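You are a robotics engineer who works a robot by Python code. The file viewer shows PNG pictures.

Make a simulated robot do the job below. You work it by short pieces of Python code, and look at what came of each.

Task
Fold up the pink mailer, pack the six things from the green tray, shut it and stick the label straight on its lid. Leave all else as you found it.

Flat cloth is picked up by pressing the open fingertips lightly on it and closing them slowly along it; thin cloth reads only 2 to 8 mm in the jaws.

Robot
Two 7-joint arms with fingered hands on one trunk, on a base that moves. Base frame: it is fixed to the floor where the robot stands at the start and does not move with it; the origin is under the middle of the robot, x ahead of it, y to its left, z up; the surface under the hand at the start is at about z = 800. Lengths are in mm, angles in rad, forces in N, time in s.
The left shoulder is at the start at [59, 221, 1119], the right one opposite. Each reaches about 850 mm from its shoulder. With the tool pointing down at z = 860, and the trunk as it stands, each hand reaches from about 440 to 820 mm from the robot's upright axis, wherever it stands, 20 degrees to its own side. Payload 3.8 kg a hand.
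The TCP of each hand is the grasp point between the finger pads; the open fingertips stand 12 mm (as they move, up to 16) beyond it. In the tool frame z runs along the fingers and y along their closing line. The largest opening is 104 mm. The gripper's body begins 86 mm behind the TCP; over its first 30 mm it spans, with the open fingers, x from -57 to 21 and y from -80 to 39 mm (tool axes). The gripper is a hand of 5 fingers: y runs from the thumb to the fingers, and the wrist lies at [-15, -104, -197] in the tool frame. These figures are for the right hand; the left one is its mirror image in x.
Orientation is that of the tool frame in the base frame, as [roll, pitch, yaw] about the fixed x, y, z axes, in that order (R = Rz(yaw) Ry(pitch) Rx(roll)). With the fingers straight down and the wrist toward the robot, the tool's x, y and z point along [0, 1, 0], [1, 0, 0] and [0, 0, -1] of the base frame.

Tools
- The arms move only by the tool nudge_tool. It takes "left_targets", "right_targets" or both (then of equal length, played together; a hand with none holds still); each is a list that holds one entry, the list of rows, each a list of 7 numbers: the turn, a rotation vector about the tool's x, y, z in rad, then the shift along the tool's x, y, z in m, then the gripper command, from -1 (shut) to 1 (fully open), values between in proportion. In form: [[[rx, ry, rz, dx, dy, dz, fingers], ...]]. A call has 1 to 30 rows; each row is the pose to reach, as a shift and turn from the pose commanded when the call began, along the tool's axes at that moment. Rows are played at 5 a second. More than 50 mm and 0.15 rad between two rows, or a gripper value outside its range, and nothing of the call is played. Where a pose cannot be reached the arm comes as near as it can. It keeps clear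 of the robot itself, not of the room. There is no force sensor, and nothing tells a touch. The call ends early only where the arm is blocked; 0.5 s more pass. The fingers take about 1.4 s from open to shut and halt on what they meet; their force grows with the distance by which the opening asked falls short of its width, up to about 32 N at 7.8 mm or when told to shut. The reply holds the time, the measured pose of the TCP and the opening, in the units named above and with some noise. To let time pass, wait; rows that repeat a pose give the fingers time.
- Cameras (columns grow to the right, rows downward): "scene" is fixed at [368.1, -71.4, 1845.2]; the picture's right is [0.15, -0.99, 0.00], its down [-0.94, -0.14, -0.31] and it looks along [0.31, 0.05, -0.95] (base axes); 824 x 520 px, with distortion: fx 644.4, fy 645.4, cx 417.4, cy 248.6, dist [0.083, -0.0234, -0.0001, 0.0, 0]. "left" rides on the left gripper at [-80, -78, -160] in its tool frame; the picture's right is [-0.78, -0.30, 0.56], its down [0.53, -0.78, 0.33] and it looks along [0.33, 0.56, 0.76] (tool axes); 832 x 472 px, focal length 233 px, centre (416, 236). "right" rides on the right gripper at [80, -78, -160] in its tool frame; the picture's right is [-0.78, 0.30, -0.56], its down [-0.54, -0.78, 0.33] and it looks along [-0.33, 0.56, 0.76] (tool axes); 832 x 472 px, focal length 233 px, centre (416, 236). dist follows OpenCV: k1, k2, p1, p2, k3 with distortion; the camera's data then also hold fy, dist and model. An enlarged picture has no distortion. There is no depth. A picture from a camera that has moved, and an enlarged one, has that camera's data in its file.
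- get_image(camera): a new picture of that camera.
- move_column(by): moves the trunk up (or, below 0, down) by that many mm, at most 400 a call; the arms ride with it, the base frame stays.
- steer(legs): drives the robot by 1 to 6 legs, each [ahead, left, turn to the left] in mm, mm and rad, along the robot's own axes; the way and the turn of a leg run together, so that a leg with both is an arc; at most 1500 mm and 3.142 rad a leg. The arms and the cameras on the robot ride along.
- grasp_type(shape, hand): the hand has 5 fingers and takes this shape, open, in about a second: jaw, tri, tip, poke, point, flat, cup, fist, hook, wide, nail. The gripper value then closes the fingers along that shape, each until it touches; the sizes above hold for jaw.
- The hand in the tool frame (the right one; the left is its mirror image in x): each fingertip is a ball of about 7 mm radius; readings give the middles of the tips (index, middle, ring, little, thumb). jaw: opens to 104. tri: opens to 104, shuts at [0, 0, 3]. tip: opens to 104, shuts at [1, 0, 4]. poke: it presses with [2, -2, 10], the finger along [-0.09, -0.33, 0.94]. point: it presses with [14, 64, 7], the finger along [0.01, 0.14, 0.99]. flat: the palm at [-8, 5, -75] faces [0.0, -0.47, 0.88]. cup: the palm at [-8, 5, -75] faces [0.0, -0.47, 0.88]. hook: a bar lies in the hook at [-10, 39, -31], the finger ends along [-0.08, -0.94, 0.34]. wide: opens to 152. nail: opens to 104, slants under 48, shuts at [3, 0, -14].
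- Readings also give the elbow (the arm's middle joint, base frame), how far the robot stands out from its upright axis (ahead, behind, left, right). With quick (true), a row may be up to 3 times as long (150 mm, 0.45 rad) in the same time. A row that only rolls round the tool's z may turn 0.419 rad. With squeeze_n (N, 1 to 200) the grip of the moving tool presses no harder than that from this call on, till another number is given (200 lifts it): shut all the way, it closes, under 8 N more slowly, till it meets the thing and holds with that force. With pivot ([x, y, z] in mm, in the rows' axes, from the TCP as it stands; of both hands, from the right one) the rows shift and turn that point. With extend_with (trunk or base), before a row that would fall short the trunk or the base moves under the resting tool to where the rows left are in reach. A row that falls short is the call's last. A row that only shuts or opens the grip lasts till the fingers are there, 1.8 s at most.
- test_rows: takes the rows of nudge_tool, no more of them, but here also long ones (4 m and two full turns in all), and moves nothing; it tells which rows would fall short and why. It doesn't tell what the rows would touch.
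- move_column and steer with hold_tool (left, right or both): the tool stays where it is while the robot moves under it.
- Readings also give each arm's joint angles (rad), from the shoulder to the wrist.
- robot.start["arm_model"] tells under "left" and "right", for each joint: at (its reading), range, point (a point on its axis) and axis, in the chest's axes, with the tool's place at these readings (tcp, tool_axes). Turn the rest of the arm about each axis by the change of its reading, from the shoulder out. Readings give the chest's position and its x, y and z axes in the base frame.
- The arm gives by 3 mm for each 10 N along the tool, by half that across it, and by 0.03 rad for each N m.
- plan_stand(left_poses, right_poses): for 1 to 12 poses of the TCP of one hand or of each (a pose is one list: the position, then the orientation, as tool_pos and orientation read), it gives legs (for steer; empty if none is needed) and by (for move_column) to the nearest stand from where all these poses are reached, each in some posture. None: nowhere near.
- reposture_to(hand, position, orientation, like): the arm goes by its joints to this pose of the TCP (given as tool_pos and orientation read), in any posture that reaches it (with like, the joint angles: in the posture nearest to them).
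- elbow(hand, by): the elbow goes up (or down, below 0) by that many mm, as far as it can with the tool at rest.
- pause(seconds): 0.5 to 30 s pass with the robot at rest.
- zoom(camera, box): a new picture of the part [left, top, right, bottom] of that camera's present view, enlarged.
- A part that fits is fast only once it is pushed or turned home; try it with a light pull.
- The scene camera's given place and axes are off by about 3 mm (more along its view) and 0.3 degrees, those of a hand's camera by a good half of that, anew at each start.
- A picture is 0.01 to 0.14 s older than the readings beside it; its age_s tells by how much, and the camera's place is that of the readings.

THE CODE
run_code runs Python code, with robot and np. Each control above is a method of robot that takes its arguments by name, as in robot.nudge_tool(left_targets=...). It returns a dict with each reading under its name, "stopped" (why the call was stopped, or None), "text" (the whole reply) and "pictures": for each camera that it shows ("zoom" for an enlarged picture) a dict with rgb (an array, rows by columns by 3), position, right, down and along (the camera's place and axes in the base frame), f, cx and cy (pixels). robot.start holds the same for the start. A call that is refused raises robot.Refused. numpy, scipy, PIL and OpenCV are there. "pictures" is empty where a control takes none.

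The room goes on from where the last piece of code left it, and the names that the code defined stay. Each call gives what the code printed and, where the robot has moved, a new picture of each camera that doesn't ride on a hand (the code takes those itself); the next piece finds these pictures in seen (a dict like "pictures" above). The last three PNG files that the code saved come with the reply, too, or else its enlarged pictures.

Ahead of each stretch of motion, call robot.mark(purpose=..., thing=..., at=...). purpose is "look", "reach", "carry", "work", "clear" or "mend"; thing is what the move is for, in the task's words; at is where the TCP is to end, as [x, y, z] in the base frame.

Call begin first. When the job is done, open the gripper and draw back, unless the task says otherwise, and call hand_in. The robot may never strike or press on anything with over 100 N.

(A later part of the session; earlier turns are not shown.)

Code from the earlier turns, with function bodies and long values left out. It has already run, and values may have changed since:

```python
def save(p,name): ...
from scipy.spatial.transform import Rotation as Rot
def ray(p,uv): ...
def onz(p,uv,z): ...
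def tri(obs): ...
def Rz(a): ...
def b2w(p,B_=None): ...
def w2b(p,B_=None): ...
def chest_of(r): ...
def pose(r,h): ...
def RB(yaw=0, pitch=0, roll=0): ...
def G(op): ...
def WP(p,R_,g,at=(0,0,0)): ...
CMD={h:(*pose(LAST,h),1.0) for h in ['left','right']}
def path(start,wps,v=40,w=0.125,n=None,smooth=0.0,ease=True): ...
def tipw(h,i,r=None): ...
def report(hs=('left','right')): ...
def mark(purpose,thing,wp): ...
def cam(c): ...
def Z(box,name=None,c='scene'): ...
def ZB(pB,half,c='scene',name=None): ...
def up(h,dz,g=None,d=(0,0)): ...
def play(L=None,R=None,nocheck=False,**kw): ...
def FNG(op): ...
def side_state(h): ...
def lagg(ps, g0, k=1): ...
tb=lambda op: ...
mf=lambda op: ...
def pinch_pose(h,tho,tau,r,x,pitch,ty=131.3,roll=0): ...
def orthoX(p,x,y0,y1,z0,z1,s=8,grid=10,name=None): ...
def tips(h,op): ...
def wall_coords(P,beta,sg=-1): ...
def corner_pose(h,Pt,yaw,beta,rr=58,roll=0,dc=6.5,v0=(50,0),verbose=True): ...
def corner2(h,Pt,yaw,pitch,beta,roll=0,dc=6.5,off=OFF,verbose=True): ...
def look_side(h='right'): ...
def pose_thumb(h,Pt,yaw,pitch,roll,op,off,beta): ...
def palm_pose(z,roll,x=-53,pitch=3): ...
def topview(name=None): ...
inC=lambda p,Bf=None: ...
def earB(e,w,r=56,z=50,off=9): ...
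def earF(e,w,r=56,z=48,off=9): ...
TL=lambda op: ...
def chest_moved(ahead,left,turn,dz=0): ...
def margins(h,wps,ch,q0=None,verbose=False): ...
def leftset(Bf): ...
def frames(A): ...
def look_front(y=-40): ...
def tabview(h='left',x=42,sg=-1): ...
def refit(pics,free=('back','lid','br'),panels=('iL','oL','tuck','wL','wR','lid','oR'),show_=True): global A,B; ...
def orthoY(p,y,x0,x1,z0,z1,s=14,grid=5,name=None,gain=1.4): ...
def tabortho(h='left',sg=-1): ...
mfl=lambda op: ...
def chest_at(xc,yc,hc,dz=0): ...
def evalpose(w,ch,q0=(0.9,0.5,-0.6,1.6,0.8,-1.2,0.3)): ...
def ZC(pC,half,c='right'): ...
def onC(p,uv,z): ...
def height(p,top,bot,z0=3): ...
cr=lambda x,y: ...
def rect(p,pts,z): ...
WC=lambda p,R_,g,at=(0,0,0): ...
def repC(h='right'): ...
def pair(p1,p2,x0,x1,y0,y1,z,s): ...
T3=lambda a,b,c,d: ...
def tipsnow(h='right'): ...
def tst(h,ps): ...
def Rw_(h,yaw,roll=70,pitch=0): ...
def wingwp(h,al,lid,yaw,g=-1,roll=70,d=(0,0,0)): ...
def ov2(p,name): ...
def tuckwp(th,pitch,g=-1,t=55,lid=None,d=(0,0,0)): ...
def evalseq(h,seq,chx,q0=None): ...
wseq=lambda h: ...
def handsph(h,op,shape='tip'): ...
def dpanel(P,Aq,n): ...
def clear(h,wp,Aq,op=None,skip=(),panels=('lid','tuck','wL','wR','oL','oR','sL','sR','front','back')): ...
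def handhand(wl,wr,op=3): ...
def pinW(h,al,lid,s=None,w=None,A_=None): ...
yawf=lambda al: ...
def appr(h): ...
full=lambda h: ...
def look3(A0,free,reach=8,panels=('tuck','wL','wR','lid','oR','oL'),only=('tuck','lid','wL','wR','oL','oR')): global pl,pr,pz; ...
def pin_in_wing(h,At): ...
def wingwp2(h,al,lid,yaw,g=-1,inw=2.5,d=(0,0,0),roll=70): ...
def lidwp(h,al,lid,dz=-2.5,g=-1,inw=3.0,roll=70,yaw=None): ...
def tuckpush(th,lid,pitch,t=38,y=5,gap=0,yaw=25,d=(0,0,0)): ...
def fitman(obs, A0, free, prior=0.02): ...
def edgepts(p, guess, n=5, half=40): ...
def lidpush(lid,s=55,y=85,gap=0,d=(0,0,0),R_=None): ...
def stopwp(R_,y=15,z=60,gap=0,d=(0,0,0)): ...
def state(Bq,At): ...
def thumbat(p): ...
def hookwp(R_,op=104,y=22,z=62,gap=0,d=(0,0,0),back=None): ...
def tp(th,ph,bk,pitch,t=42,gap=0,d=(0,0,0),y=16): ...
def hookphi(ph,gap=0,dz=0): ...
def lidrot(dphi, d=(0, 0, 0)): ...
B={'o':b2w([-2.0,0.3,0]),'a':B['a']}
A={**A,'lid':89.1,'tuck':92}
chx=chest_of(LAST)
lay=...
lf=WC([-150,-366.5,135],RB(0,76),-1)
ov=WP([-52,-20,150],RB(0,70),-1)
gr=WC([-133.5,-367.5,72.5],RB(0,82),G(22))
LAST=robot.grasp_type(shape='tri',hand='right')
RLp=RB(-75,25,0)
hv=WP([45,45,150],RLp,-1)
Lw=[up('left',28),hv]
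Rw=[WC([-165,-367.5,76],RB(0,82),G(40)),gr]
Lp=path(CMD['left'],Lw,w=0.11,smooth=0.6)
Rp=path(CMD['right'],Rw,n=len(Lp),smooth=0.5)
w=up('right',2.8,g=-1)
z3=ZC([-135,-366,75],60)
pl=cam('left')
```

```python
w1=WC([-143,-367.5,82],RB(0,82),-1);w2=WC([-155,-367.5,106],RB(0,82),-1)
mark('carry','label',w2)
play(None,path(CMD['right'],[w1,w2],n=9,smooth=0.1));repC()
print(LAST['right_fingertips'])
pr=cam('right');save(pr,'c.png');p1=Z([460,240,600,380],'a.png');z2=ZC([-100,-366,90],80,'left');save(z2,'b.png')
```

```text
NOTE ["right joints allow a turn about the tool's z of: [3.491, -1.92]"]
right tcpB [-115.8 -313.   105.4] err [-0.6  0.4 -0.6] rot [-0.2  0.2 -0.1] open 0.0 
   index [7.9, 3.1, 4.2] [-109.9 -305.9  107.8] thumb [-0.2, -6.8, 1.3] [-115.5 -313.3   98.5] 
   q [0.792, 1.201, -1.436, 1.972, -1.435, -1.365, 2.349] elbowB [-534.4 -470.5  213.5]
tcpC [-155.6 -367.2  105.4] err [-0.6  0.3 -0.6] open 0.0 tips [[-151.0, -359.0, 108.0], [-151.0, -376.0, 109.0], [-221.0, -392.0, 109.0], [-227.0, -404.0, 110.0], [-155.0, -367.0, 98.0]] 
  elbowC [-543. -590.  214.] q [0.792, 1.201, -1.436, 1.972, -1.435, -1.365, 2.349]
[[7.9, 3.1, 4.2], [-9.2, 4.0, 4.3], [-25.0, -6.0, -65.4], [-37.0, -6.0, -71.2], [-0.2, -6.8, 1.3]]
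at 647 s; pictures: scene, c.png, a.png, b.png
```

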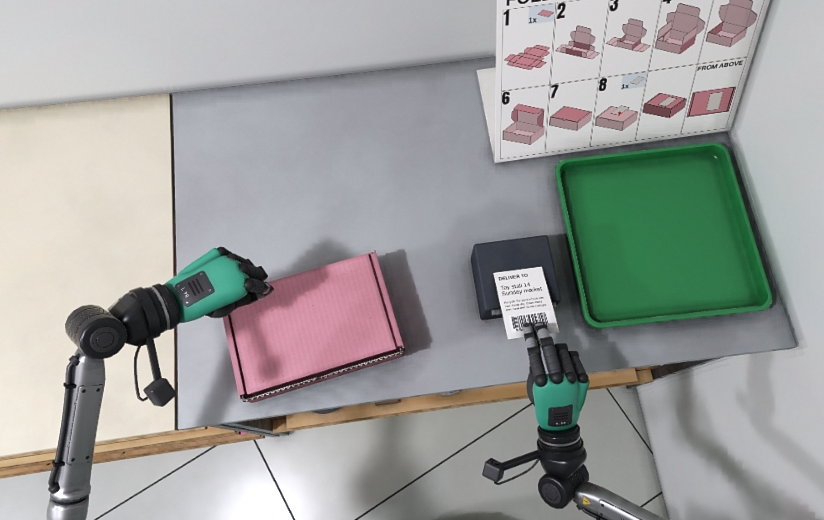

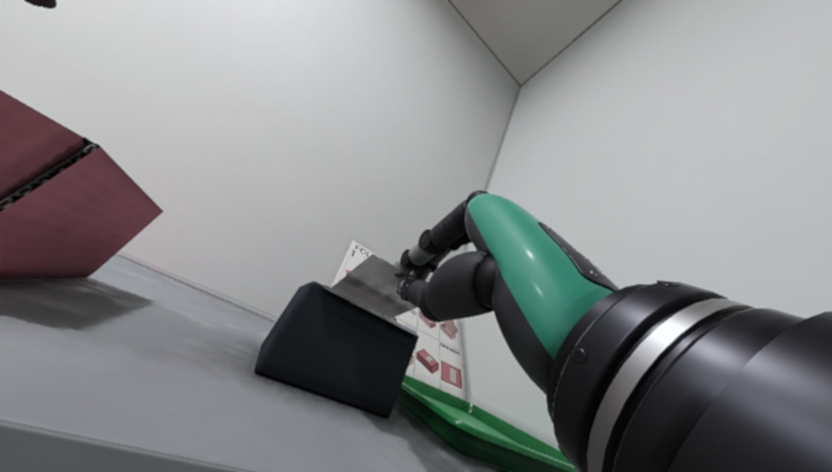

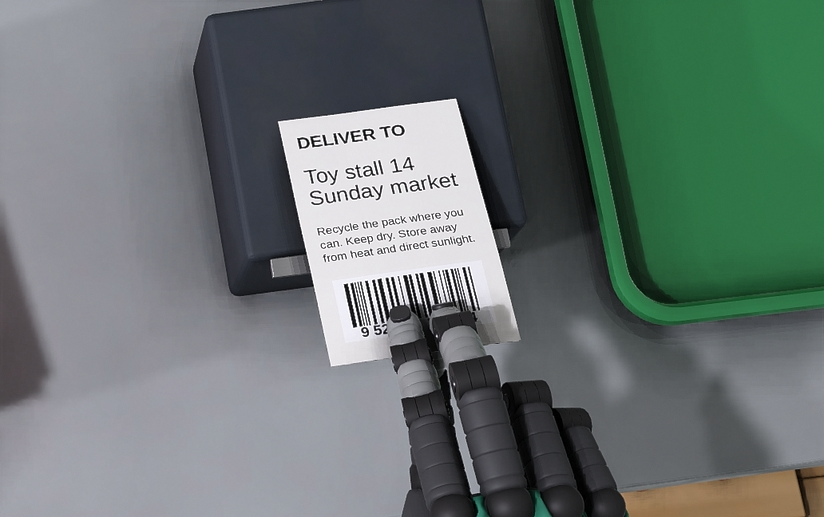

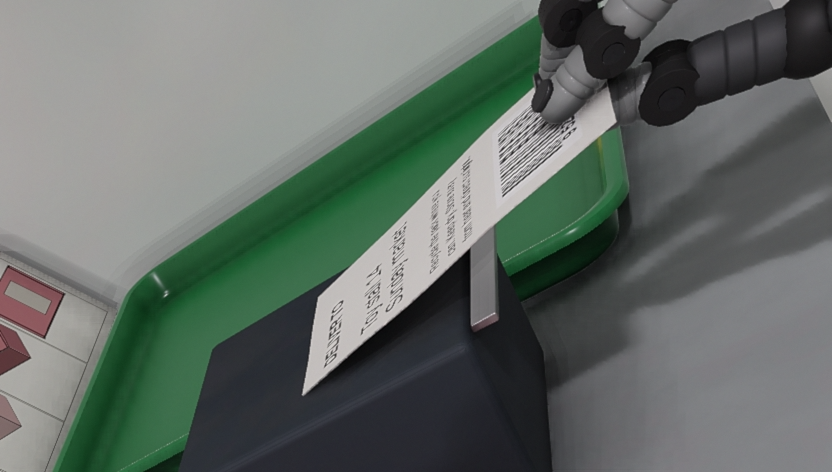

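```python
w1=WC([-165,-360,160],RB(0,82),-1);w2=WP([-62,-150,185],RB(-3,80),-1);w3=WP([-46,-22,175],RB(0,76),-1)
Rp=path(CMD['right'],[w1,w2,w3],v=26,w=0.08,smooth=1.0)
print(len(Rp),tst('right',Rp),handhand(CMD['left'],w3))
mark('carry','label',w3)
play(None,Rp)
print(LAST['right_fingertips'])
pr=cam('right');save(pr,'c.png');p1=ZB([0,-20,150],70,name='a.png');z2=ZB([0,-20,150],170,'left');save(z2,'b.png')
```

```text
16 every row is in reach (83, 'ipip', 'itip')
NOTE ["right joints allow a turn about the tool's z of: [1.92, -2.618]"]
right tcpB [-45.  -21.1 173.8] err [ 1.   0.9 -1.2] rot [-0.2  0.  -0. ] open 0.0 
   index [8.9, 2.7, 3.5] [-41.  -12.2 175.5] thumb [-0.2, -6.8, 1.3] [-45.4 -21.3 166.9] 
   q [0.969, 0.478, -1.408, 1.927, -1.129, -1.237, 1.686] elbowB [-398.2 -340.4  130.6]
[[8.9, 2.7, 3.5], [-9.2, 4.0, 4.3], [-25.5, -4.8, -66.5], [-37.0, -6.0, -71.2], [-0.2, -6.8, 1.3]]
at 651 s; pictures: scene, c.png, a.png, b.png
```

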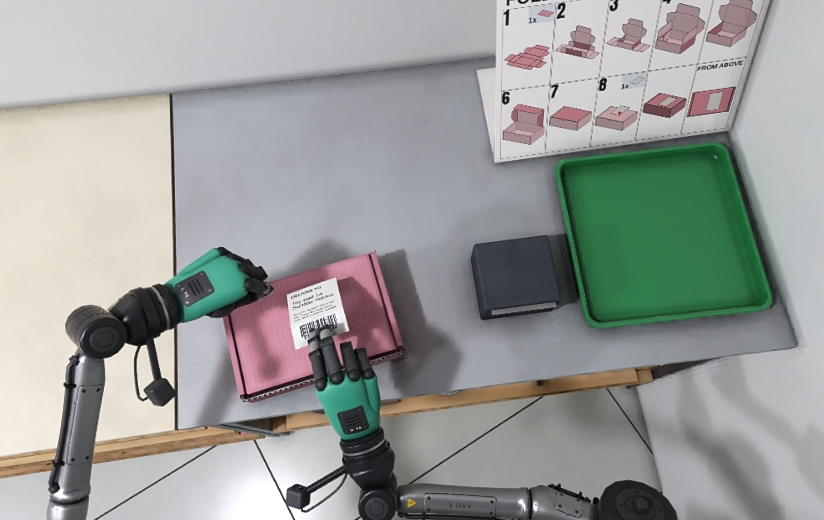

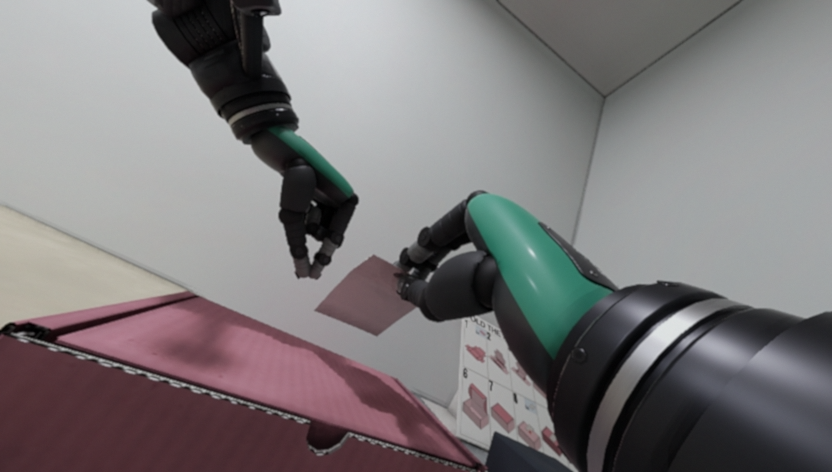

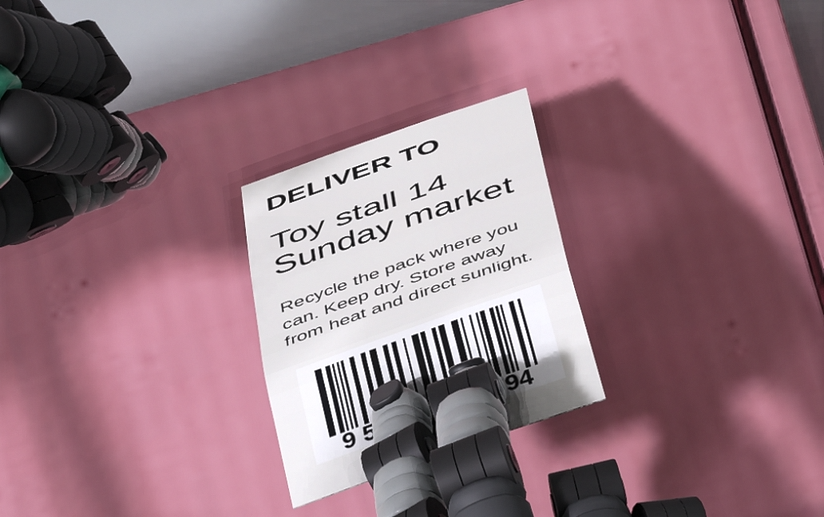

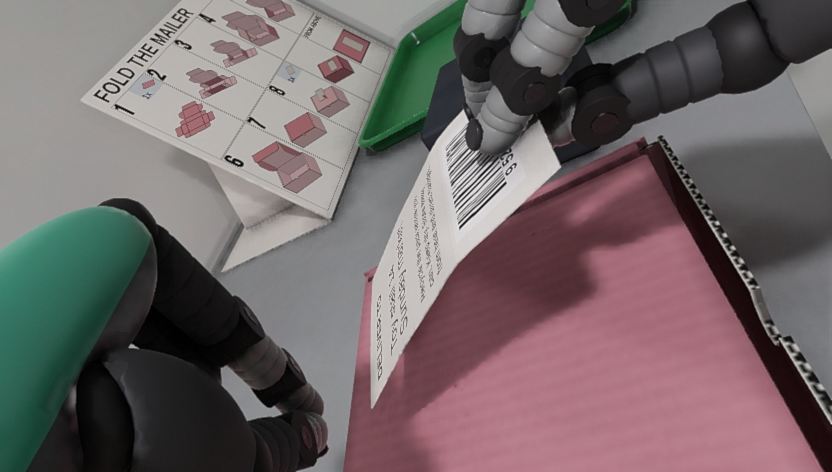

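```python
f=lambda *a:np.array(a,float)
LC={}
for n,obs in {'BL':[(p1,f(241,186)),(z2,f(372,407))],'BR':[(p1,f(527,88)),(z2,f(371,276))],'FL':[(p1,f(292,507)),(z2,f(561,167))],'kL':[(p1,f(264,372)),(z2,f(455,266))],'kR':[(p1,f(573,273)),(z2,f(430,152))],
  'BLr':[(p1,f(241,186)),(pr,f(315,309))],'BRr':[(p1,f(527,88)),(pr,f(377,335))],'FLr':[(p1,f(292,507)),(pr,f(374,255))]}.items():
    X,r=tri(obs);LC[n]=w2b(X);print(n,LC[n],r)
print('FR',w2b(onz(p1,f(606,400),800+LC['FL'][2])))
za=ZB([78,-112,80],20,name='a.png');zb=ZB([-78,112,80],20,name='b.png');zc=ZB([-78,-112,80],20,name='c.png')
```

```text
BL [ 40.7  19.9 113.7] [0.2 0.2]
BR [ 43.3 -56.5 118.7] [0.3 0.3]
FL [-55.5  18.9 172.9] [0. 0.]
kL [-19.   19.6 158.9] [0.1 0.1]
kR [-14.5 -56.9 159. ] [2.9 2.9]
BLr [ 40.1  19.  115.7] [0.8 0.8]
BRr [ 42.9 -56.9 118.6] [0.3 0.3]
FLr [-55.9  17.4 173.6] [1.3 1.3]
FR [-52.6 -57.5 172.9]
at 651 s; pictures: a.png, b.png, c.png
```

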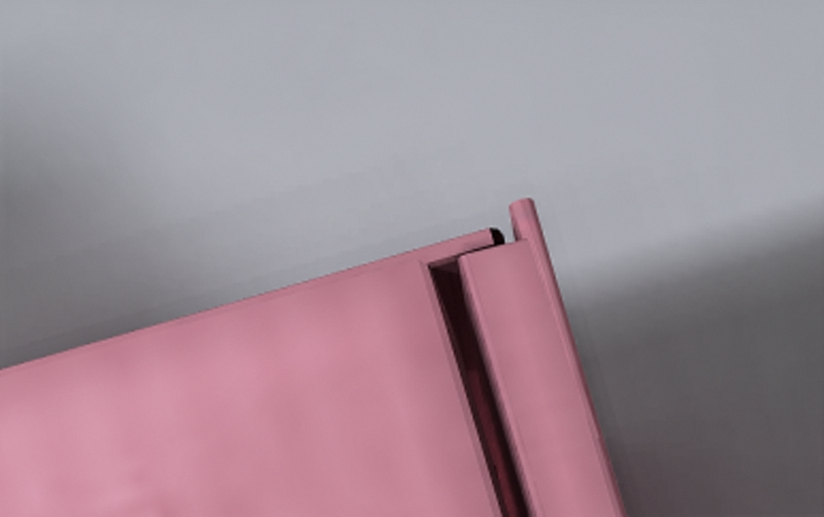

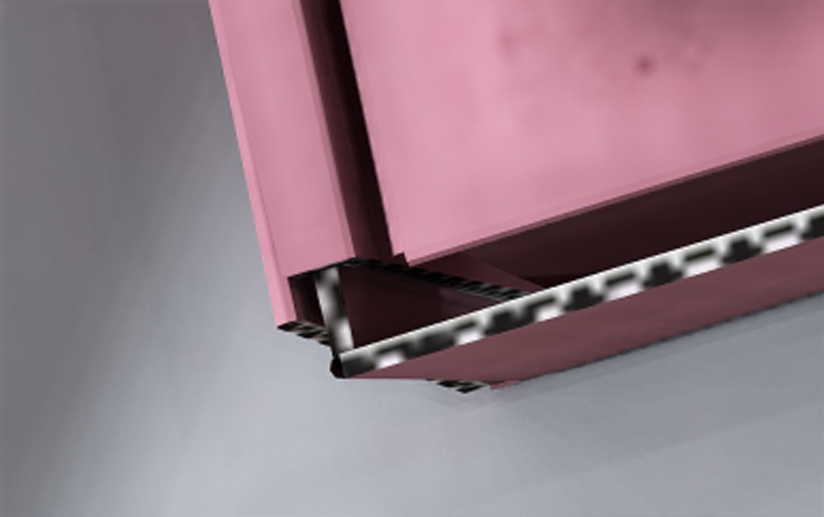

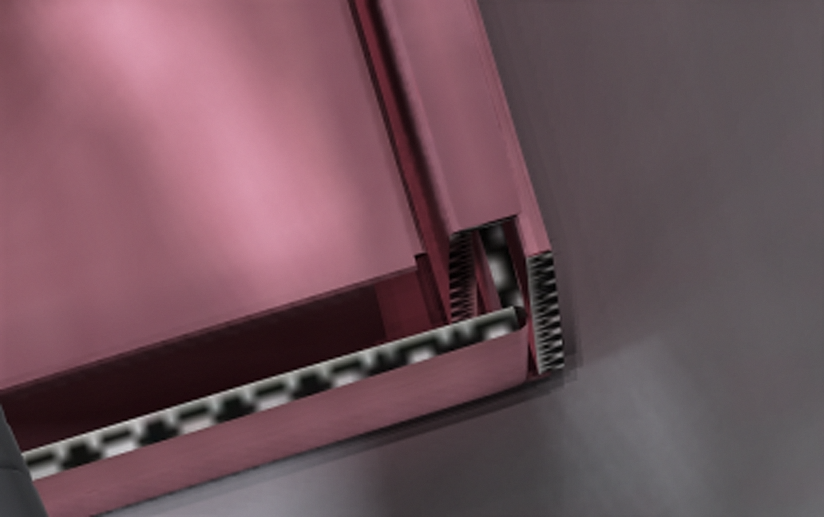

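```python
obs=[(za,f(527,239),'sR',76.5,-201.8,-1.25),(za,f(459,254),'sR',76.5,-208.2,-1.25),(zb,f(287,276),'sL',-76.5,201.8,-1.25),(zb,f(355,258),'sL',-76.5,208.2,-1.25),(zc,f(517,214),'sR',-76.5,-201.8,-1.25),(zc,f(450,233),'sR',-76.5,-208.2,-1.25)]
Bq,At=fitman(obs,A,[])
for z_,uv in [(zb,(404,253)),(zc,(415,253)),(za,(427,262))]: print('lid corner',w2b(onz(z_,f(*uv),881),Bq))
def ony(p,uv,y):
    o=w2b(p['position']);d=ray(p,f(*uv))@Rz(B['a']);return o+d*(y-o[1])/d[1]
for uv in [(550,135),(575,143),(610,142),(650,122),(720,100),(770,80),(830,48)]: print(uv,ony(z2,uv,-19)-w2b(pose(LAST,'right')[0]))
```

```text
shift [-0.1  0.1] angle 25.29 {} res [-0.5  0.1  0.3  0.3  0.   0.  -0.2 -0.1 -0.  -0.1  0.4 -0.2]
lid corner [-77.6 112.2  81. ]
lid corner [ -77.4 -112.6   81. ]
lid corner [  77.1 -113.3   81. ]
(550, 135) [ -8.9   2.1 -12.1]
(575, 143) [-13.9   2.1 -18.8]
(610, 142) [-22.2   2.1 -24.1]
(650, 122) [-33.3   2.1 -24.1]
(720, 100) [-50.    2.1 -27.9]
(770, 80) [-61.4   2.1 -29.1]
(830, 48) [-74.3   2.1 -28.3]
at 651 s; pictures: none, as the robot has not moved
```

```python
aw=Rz(B['a'])@np.array([2.75,-76.3,3.8]);aw/=np.linalg.norm(aw)
B=Bq
tw=Rz(B['a'])@np.array([0,-1.,0]);ax=np.cross(aw,tw);Rc=Rot.from_rotvec(ax/np.linalg.norm(ax)*np.arcsin(np.linalg.norm(ax))).as_matrix()
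R76=Rz(B['a']).T@Rc@CMD['right'][1]
def lab(x,z,pi,g=-1,y=-22.5): return WP([x,y,z],Rot.from_euler('y',76-pi,degrees=True).as_matrix()@R76,g)
print(R76.round(3)*100,(Rot.from_euler('y',6,degrees=True).as_matrix()@RB(0,76)-RB(0,70)).round(3))
w0=lab(-29.5,146,76);ws=[lab(-30,138.3,76),lab(-36,131,74.5),lab(-39.7,123,73),lab(-42,109,70)]
Rp=path(CMD['right'],[w0]+ws,v=6.5,w=0.03,smooth=0.4)
print(len(Rp),tst('right',Rp),clear('right',Rp[-1],A,op=0))
mark('carry','label',Rp[-1])
play(None,Rp)
pr=cam('right');save(pr,'c.png');p1=ZB([0,-20,90],80,name='a.png');z2=ZB([0,-20,95],150,'left');save(z2,'b.png')
```

```text
[[  3.6  24.1  97. ]
 [ 99.8  -5.7  -2.3]
 [  5.   96.9 -24.2]] [[ 0. -0. -0.]
 [ 0.  0.  0.]
 [ 0. -0.  0.]]
13 every row is in reach [(1.0, 'tmid', 'front'), (4.0, 'tip_', 'lid'), (4.0, 'tmid', 'lid')]
NOTE ["right joints allow a turn about the tool's z of: [1.92, -2.618]"]
right tcpB [-40.8 -21.3 110.4] err [1.2 1.2 1.4] rot [-0.1 -0.1  0.2] open 0.0 
   index [8.9, 2.7, 3.5] [-36.3 -12.7 112.1] thumb [-0.2, -6.8, 1.3] [-41.9 -21.2 103.6] 
   q [0.895, 0.431, -1.429, 1.815, -1.126, -1.271, 1.763] elbowB [-403.8 -321.2  116.1]
at 654 s; pictures: scene, c.png, a.png, b.png
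```

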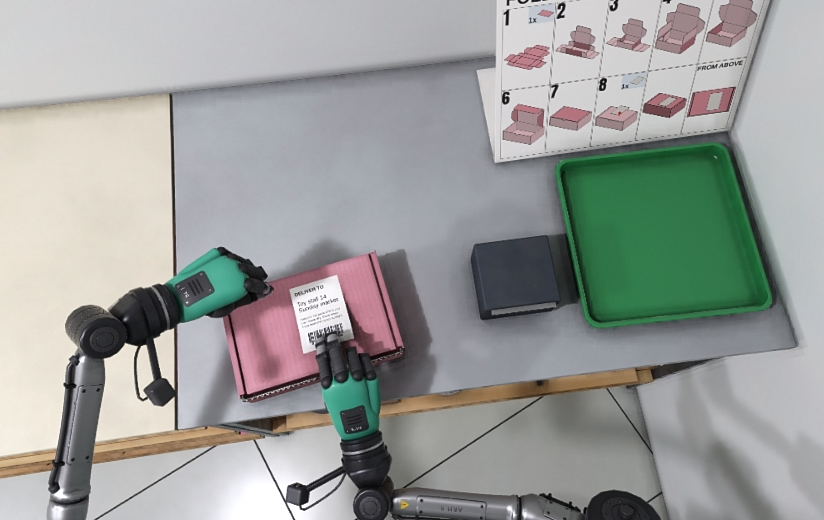

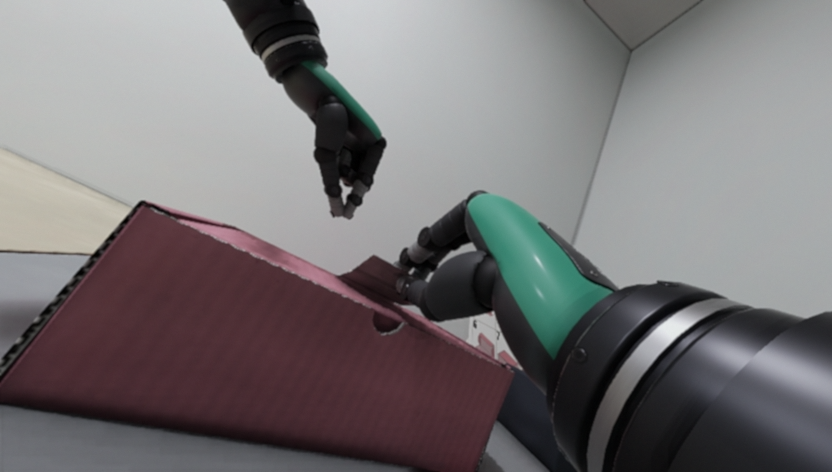

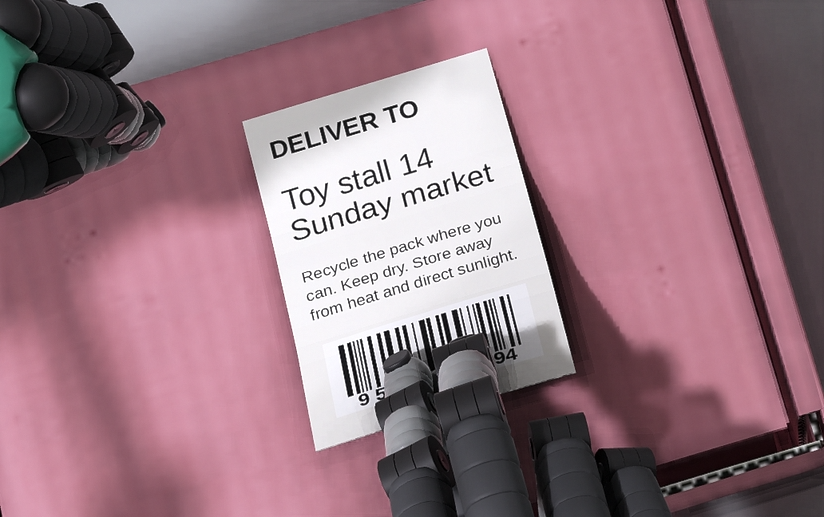

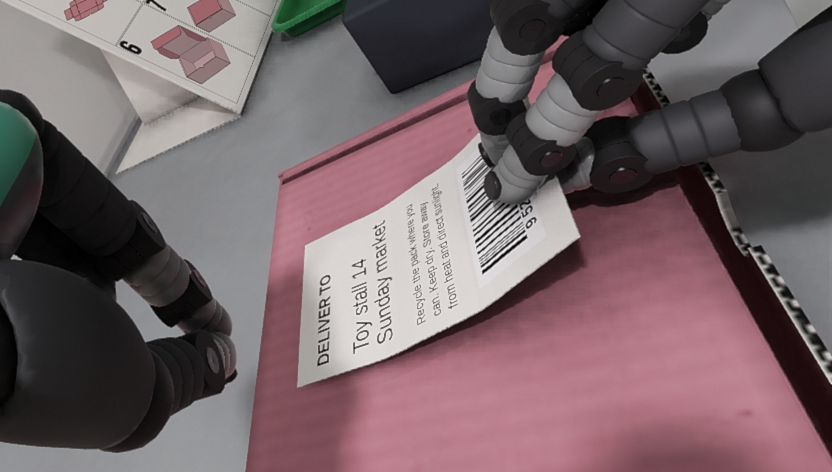

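```python
for n,obs in {'BL':[(p1,f(243,121)),(z2,f(297,387))],'BR':[(p1,f(487,48)),(z2,f(305,245))],'FL':[(p1,f(315,451)),(z2,f(580,238))],'k2L':[(p1,f(267,228)),(z2,f(383,360))],'k1L':[(p1,f(289,336)),(z2,f(478,312))]}.items():
    X,r=tri(obs);LC[n]=w2b(X);print(n,LC[n],r)
a_=w2b(onz(p1,f(243,121),881));b_=w2b(onz(p1,f(487,48),881));print(a_,b_,np.degrees(np.arctan2(b_[0]-a_[0],a_[1]-b_[1])))
chx=chest_of(LAST)
for ro in (5,10,15,20):
    Rq=RB(-90,0,ro);ws=[WP([42,-18,115],Rq,G(26)),WP([42,-18,91],Rq,G(26)),WP([0,-18,91],Rq,G(26)),WP([-42,-18,91],Rq,G(26))]
    print(ro,evalseq('left',ws,chx)[0],tst('left',ws),handhand(ws[1],CMD['right'],op=14),clear('left',ws[1],A,skip=('itip','ttip')),(Rq@f(0,0,1)))
```

```text
BL [58.6 19.  79.5] [0.2 0.2]
BR [ 59.2 -57.4  79.5] [0.2 0.2]
FL [-50.8  18.1 108.7] [0.1 0.1]
k2L [22.7 19.1 81.8] [0.8 0.8]
k1L [-14.4  19.2  92.7] [1.6 1.6]
[58.  18.7 81. ] [ 58.6 -57.5  81. ] 0.48446226784109725
5 0.66/j6/0 every row is in reach (55, 'palm', 'idip') [(13.0, 'idip', 'lid'), (17.0, 'tip_', 'lid'), (35.0, 'idip', 'back')] [ 0.1  0.  -1. ]
10 0.72/j6/0 every row is in reach (48, 'palm', 'idip') [(13.0, 'idip', 'lid'), (17.0, 'tip_', 'lid'), (34.0, 'ipip', 'lid')] [ 0.2  0.  -1. ]
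15 0.78/j6/0 every row is in reach (41, 'palm', 'idip') [(12.0, 'idip', 'lid'), (16.0, 'tip_', 'lid'), (33.0, 'ipip', 'lid')] [ 0.3  0.  -1. ]
20 0.74/j4/0 every row is in reach (34, 'palm', 'idip') [(12.0, 'idip', 'lid'), (16.0, 'tip_', 'lid'), (32.0, 'ipip', 'lid')] [ 0.3  0.  -0.9]
at 654 s; pictures: scene
```

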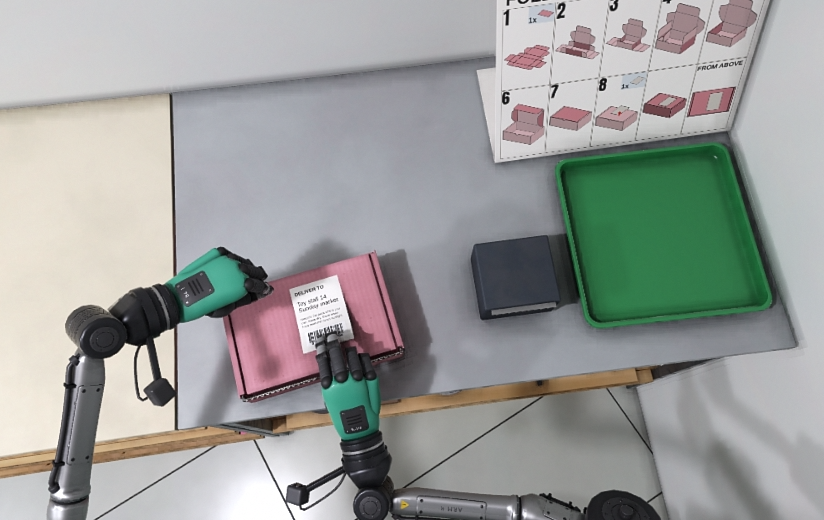

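```python
RP=RB(-90,0,10);gp=G(26)
def dab(x,z,y=-19): return WP([x,y,z],RP,gp,at=(0,0,3.8))
# z is the height of the fingertip balls' middles
Lp=path(CMD['left'],[dab(41,122,-10),dab(41,98)],v=20,w=0.08,smooth=0.6)
Lp+=[dab(41,z) for z in (93,89.5,87,86)]
print(len(Lp),min(handhand(w,CMD['right'],op=14)[0] for w in Lp))
mark('work','label',Lp[-1])
play(Lp,None)
p1=ZB([0,-20,90],80,name='a.png');z2=ZB([0,-20,85],170,'left');save(z2,'b.png');z3=ZB([0,-20,90],130,'right');save(z3,'c.png')
```

```text
14 47
NOTE ["left joints allow a turn about the tool's z of: [0.698, -3.142]"]
left tcpB [ 41.9 -19.6  93.5] err [ 1.5 -0.6  3.8] rot [-0.3 -0.1 -0. ] open 26.6 
   index [0.2, 20.1, 4.2] [ 42.8 -39.7  89.5] thumb [0.6, -21.8, 2.7] [42.9  2.2 90.8] 
   q [1.278, 0.351, -0.82, 1.175, 1.307, -1.319, -0.909] elbowB [-236.3  275.8  208.4]
at 657 s; pictures: scene, a.png, b.png, c.png
```

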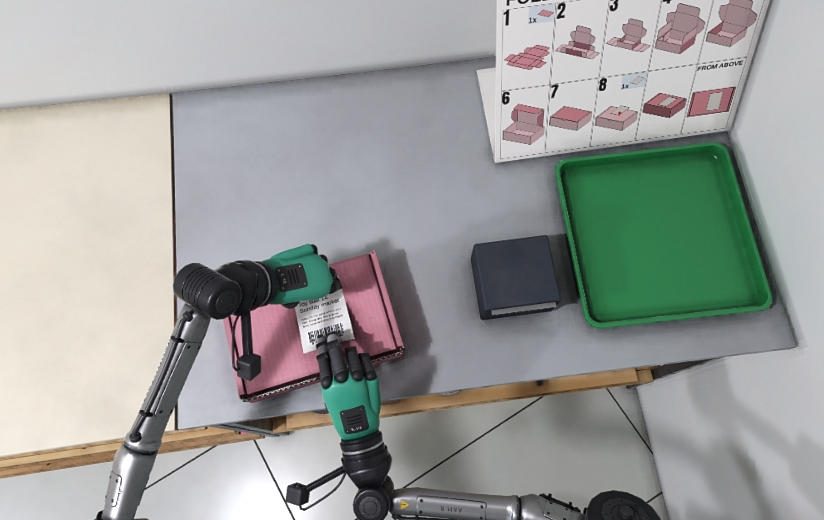

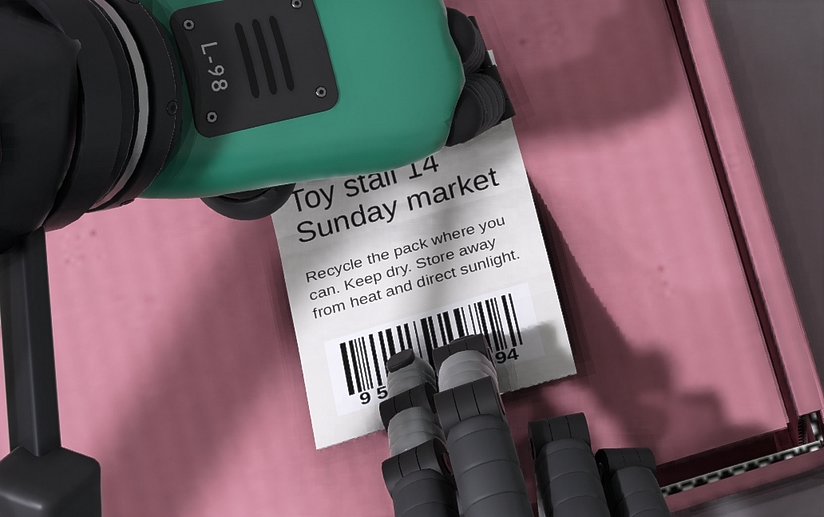

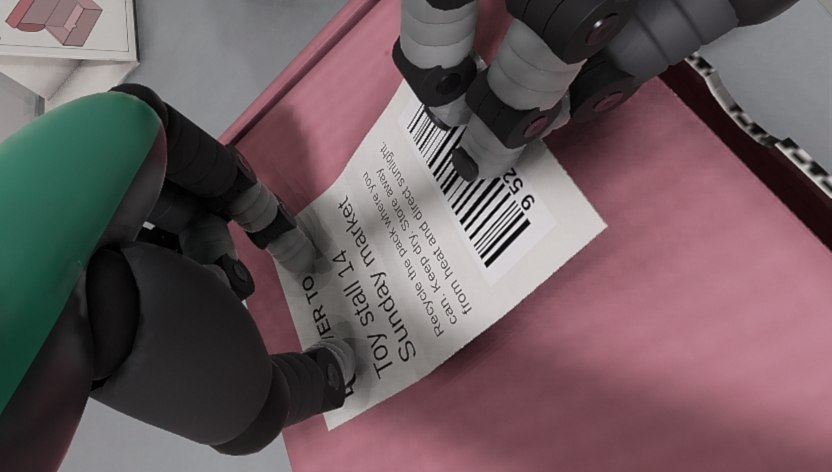

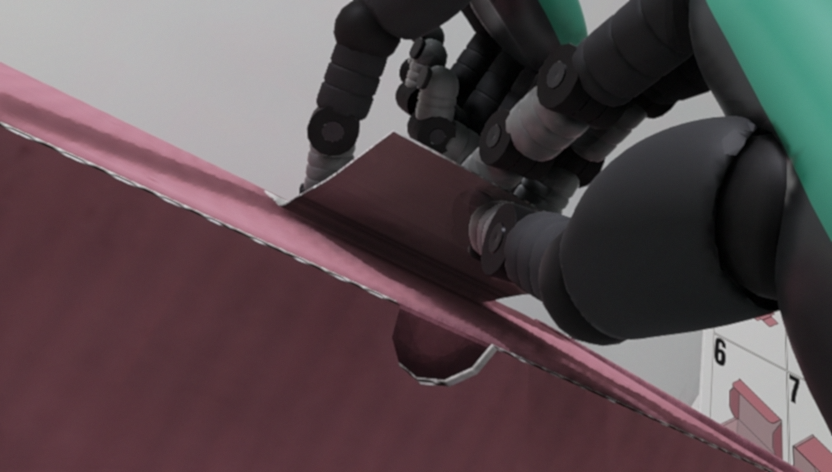

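```python
r1=up('right',4.5,g=G(11));r2=up('right',5,g=G(11),d=(-22,0));r3=up('right',22,g=G(40),d=(-95,-25))
Rp=[up('right',2,g=G(5)),r1,r1]+path(r1,[r2],n=3,ease=False)+path(r2,[up('right',10,g=G(16),d=(-50,-5)),r3],n=5,ease=False)
print([clear('right',w,A)[0] for w in Rp],tst('right',Rp))
mark('clear','label',r3)
play(None,Rp)
p1=ZB([0,-20,90],80,name='a.png');z2=ZB([0,-20,85],170,'left');save(z2,'b.png');z3=ZB([0,-20,90],110,'right');save(z3,'c.png')
```

```text
[(2.0, 'tmid', 'front'), (3.0, 'tmid', 'front'), (3.0, 'tmid', 'front'), (5.0, 'tip_', 'lid'), (5.0, 'tip_', 'front'), (6.0, 'tip_', 'front'), (14.0, 'ttip', 'front'), (19.0, 'ttip', 'front'), (29.0, 'ttip', 'front'), (41.0, 'ttip', 'front'), (50.0, 'wrist', 'counter')] every row is in reach
NOTE ["right joints allow a turn about the tool's z of: [2.094, -4.189]"]
right tcpB [-138.6  -47.1  130.7] err [-1.6  0.4 -0.3] rot [-0.1 -0.2  0.2] open 42.8 
   index [9.0, 27.2, 4.8] [-124.6  -39.7  155. ] thumb [0.1, -29.9, 2.8] [-146.1  -45.5  101.7] 
   q [0.801, 0.628, -1.494, 2.175, -1.201, -1.403, 1.649] elbowB [-444.9 -368.5  110.9]
at 660 s; pictures: scene, a.png, b.png, c.png
```

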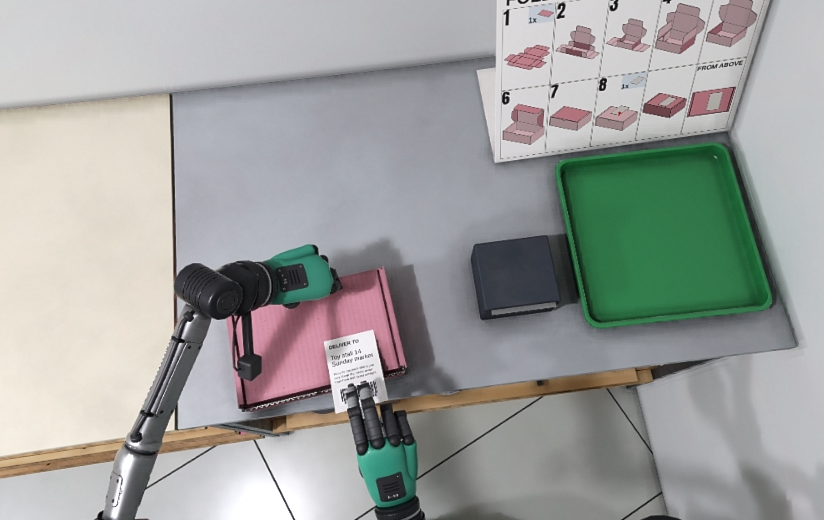

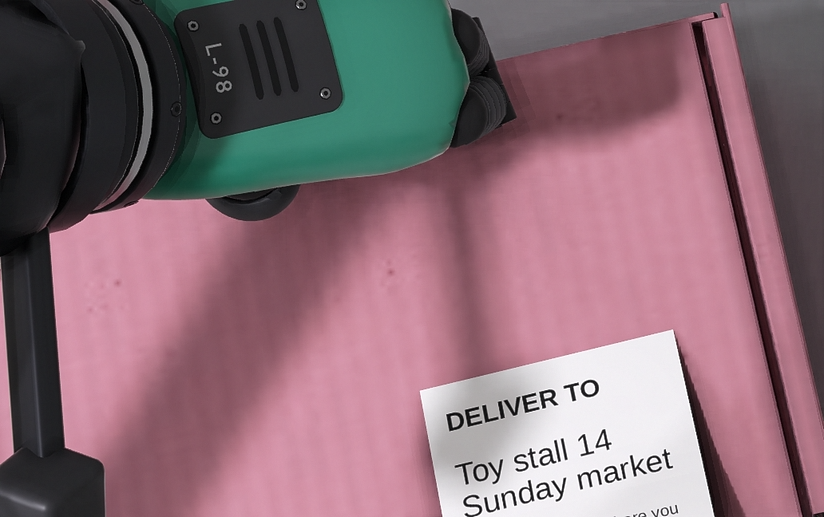

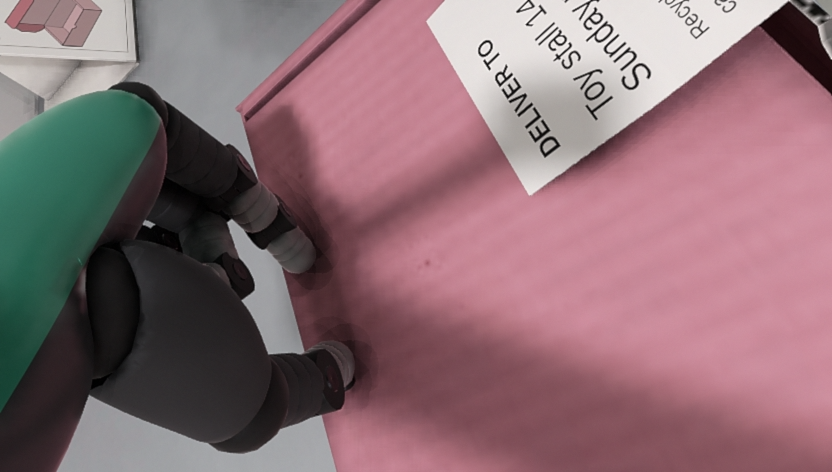

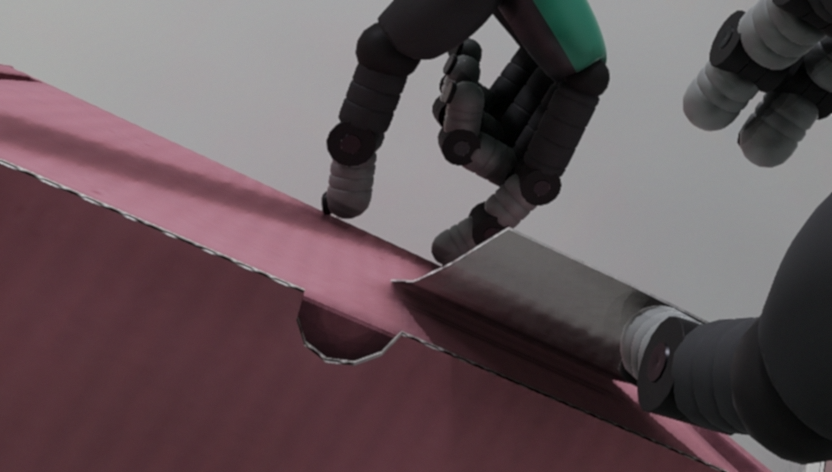

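```python
report()
p1=ZB([-60,-30,90],110,name='a.png');pl=cam('left');save(pl,'b.png');z3=ZB([-120,-45,105],60,'right');save(z3,'c.png')
```

```text
left tcpB [ 40.7 -20.6  92.3] err [ 0.4 -1.6  2.6] rot [-0.4 -0.1 -0.1] open 23.8 
   index [0.1, 19.8, 3.8] [ 41.4 -40.4  88.7] thumb [1.2, -23.5, 2.7] [42.4  2.9 89.7] 
   q [1.276, 0.349, -0.82, 1.175, 1.309, -1.318, -0.911] elbowB [-235.2  273.8  211.1]
right tcpB [-138.6  -47.1  130.7] err [-1.6  0.4 -0.3] rot [-0.1 -0.2  0.2] open 42.8 
   index [9.0, 27.2, 4.8] [-124.6  -39.7  155. ] thumb [0.1, -29.9, 2.8] [-146.1  -45.5  101.7] 
   q [0.801, 0.628, -1.494, 2.175, -1.201, -1.403, 1.649] elbowB [-444.9 -368.5  110.9]
at 660 s; pictures: a.png, b.png, c.png
```

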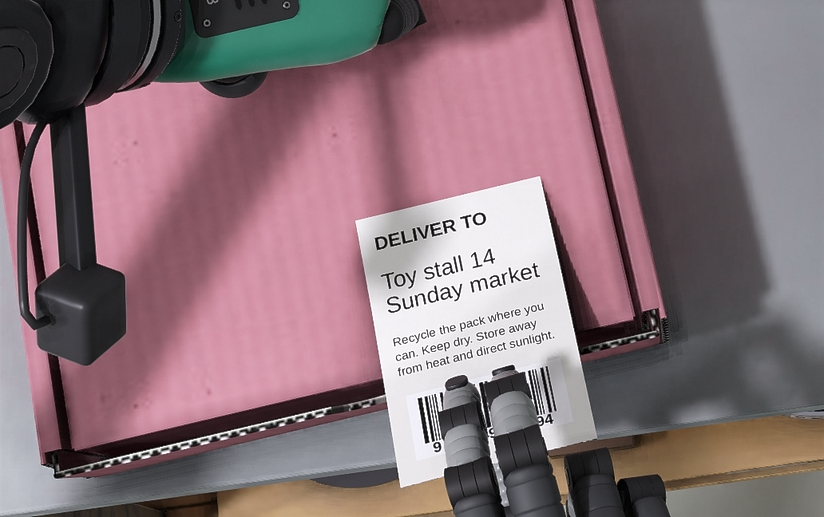

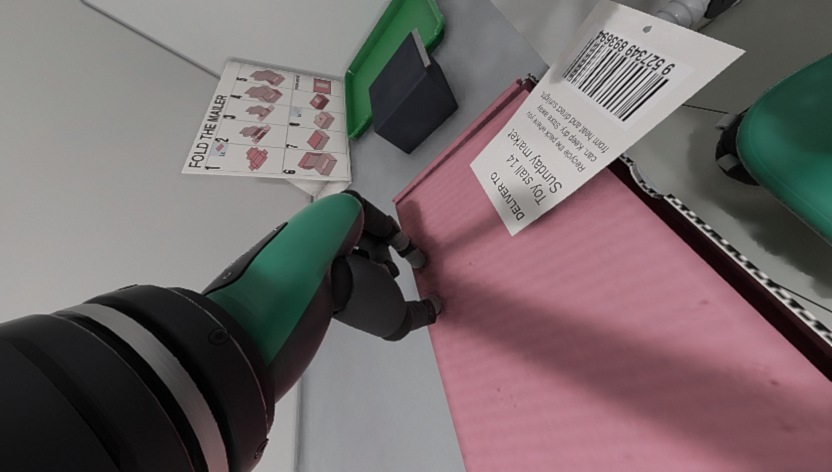

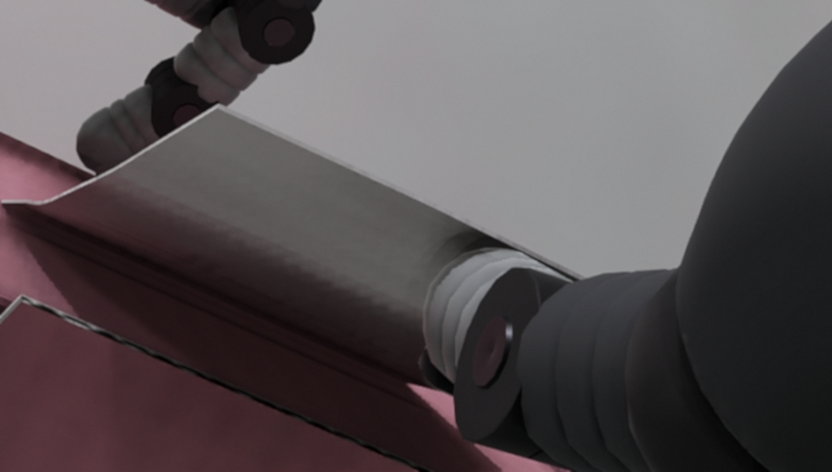

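```python
thB=w2b(tipw('right',4))
for n,obs in {'BL':[(p1,f(356,220)),(pl,f(513,236))],'BR':[(p1,f(541,176)),(pl,f(471,166))],'FL':[(p1,f(401,487)),(pl,f(746,50))],'FLr':[(p1,f(401,487)),(z3,f(219,104))],'BLr':[(p1,f(356,220)),(z3,f(2,201))]}.items():
    X,r=tri(obs);LC[n]=w2b(X);print(n,LC[n],r,LC[n]-thB)
print('spot',ony(pl,(648,28),thB[1])-thB)
Bold=B
za=Z([365,255,405,280],'a.png');zb=Z([225,398,265,423],'b.png');zc=Z([388,358,428,383],'c.png')
```

```text
BL [-35.3 -12.2  78.5] [0.6 0.6] [110.8  33.3 -23.2]
BR [-39.4 -88.6  78.2] [0.9 0.9] [106.6 -43.1 -23.5]
FL [-146.1   -6.2  110.9] [0.1 0.1] [-0.  39.2  9.2]
FLr [-146.1   -6.7  109.6] [0.6 0.6] [-0.  38.8  8. ]
BLr [-36.  -12.7  78.6] [0.6 0.6] [110.   32.7 -23. ]
spot [2.2 0.  8.8]
at 660 s; pictures: a.png, b.png, c.png
```

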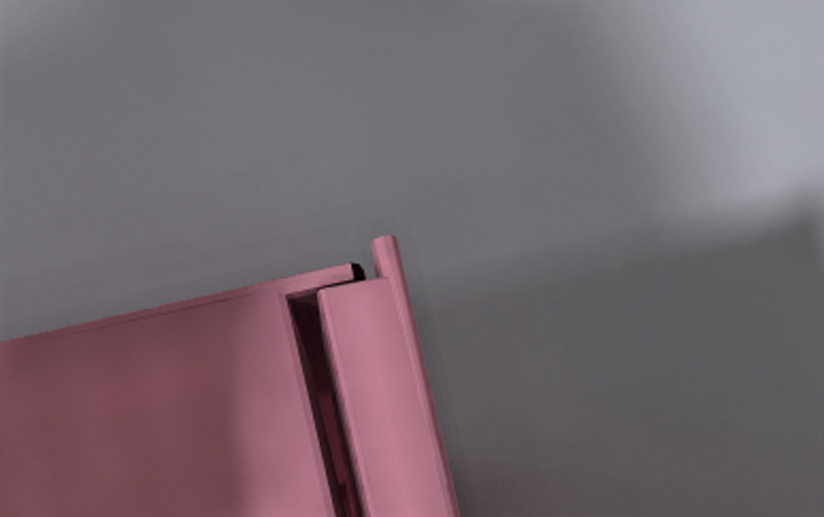

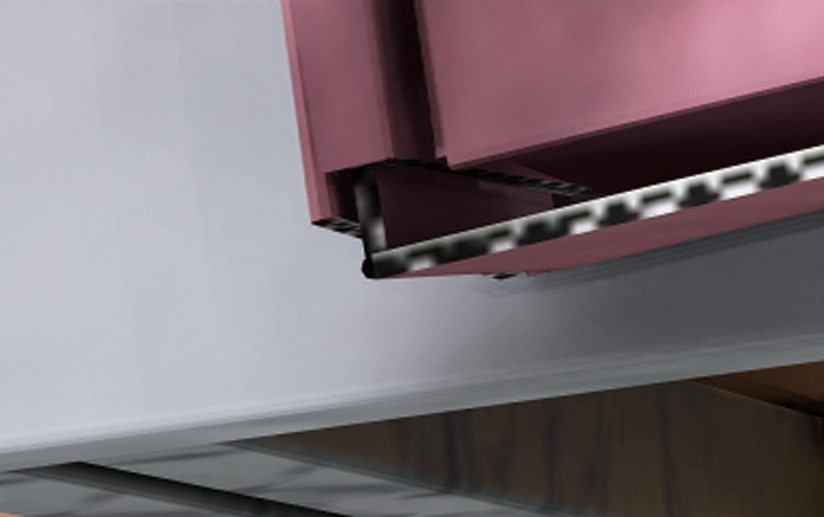

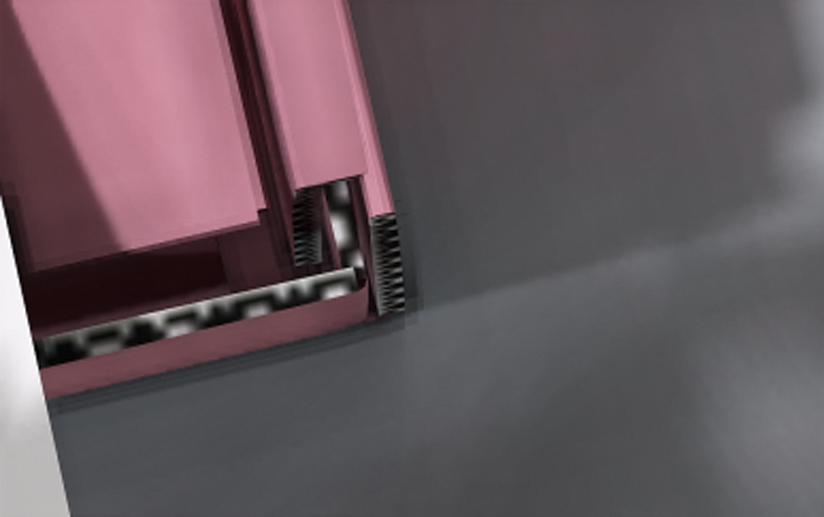

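```python
obs=[(za,f(388,278),'sR',76.5,-201.8,-1.25),(za,f(318,290),'sR',76.5,-208.2,-1.25),(zb,f(326,173),'sL',-76.5,201.8,-1.25),(zb,f(392,158),'sL',-76.5,208.2,-1.25),(zc,f(365,174),'sR',-76.5,-201.8,-1.25),(zc,f(296,190),'sR',-76.5,-208.2,-1.25)]
Bq,At=fitman(obs,A,[],prior=0.002);B=Bq
for z_,uv in [(zb,(446,156)),(zc,(257,208)),(za,(286,293))]: print('lid corner',w2b(onz(z_,f(*uv),881)))
print('FL corner in C',inC([-80.5,124.5,0]))
R0=CMD['right']
Rp=[(R0[0],R0[1],g) for g in (G(32),G(22),G(12),G(4),-1,-1,-1)]
Lp=path(CMD['left'],[up('left',14),dab(44,128,25)],n=len(Rp),smooth=0.4)
mark('mend','label',R0)
play(Lp,Rp,squeeze_n=6)
print(LAST['right_fingertips'])
p1=ZB([-60,-30,90],90,name='a.png');pl=cam('left');save(pl,'b.png');z3=ZB([-100,-45,115],80,'right');save(z3,'c.png')
```

```text
shift [-21.4  -1.1] angle 21.56 {} res [-0.4  0.   0.4  0.2 -0.1  0.  -0.1 -0.  -0.2 -0.   0.3 -0.1]
lid corner [-77.6 111.9  81. ]
lid corner [ -77.4 -112.5   81. ]
lid corner [  77.3 -113.3   81. ]
FL corner in C [-204.9   72.2    0. ]
NOTE ["left joints allow a turn about the tool's z of: [1.047, -3.665]", "right joints allow a turn about the tool's z of: [2.094, -4.189]"]
left tcpB [ 44.8  22.6 130.6] err [ 1.5 -2.4 -1.1] rot [-0.   0.1  0.2] open 26.1 
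   index [0.0, 19.8, 4.2] [ 45.6   2.8 126.5] thumb [0.4, -20.4, 2.5] [ 45.6  43.  128.2] 
   q [1.293, 0.473, -0.789, 1.311, 1.407, -1.426, -0.918] elbowB [-236.6  297.5  221.2]
right tcpB [-113.4  -53.5  130.7] err [-1.1  0.3 -0.3] rot [-0.1 -0.1  0.2] open 18.8 
   index [8.4, 14.3, 3.3] [-105.7  -45.5  143.4] thumb [0.6, -10.6, 1.4] [-115.8  -52.6  120.3] 
   q [0.801, 0.63, -1.492, 2.18, -1.199, -1.403, 1.646] elbowB [-400.9 -396.   115.4]
[[8.4, 14.3, 3.3], [-8.2, 14.4, 2.6], [-24.8, -4.0, -64.4], [-36.6, -6.5, -70.9], [0.6, -10.6, 1.4]]
at 664 s; pictures: scene, a.png, b.png, c.png
```

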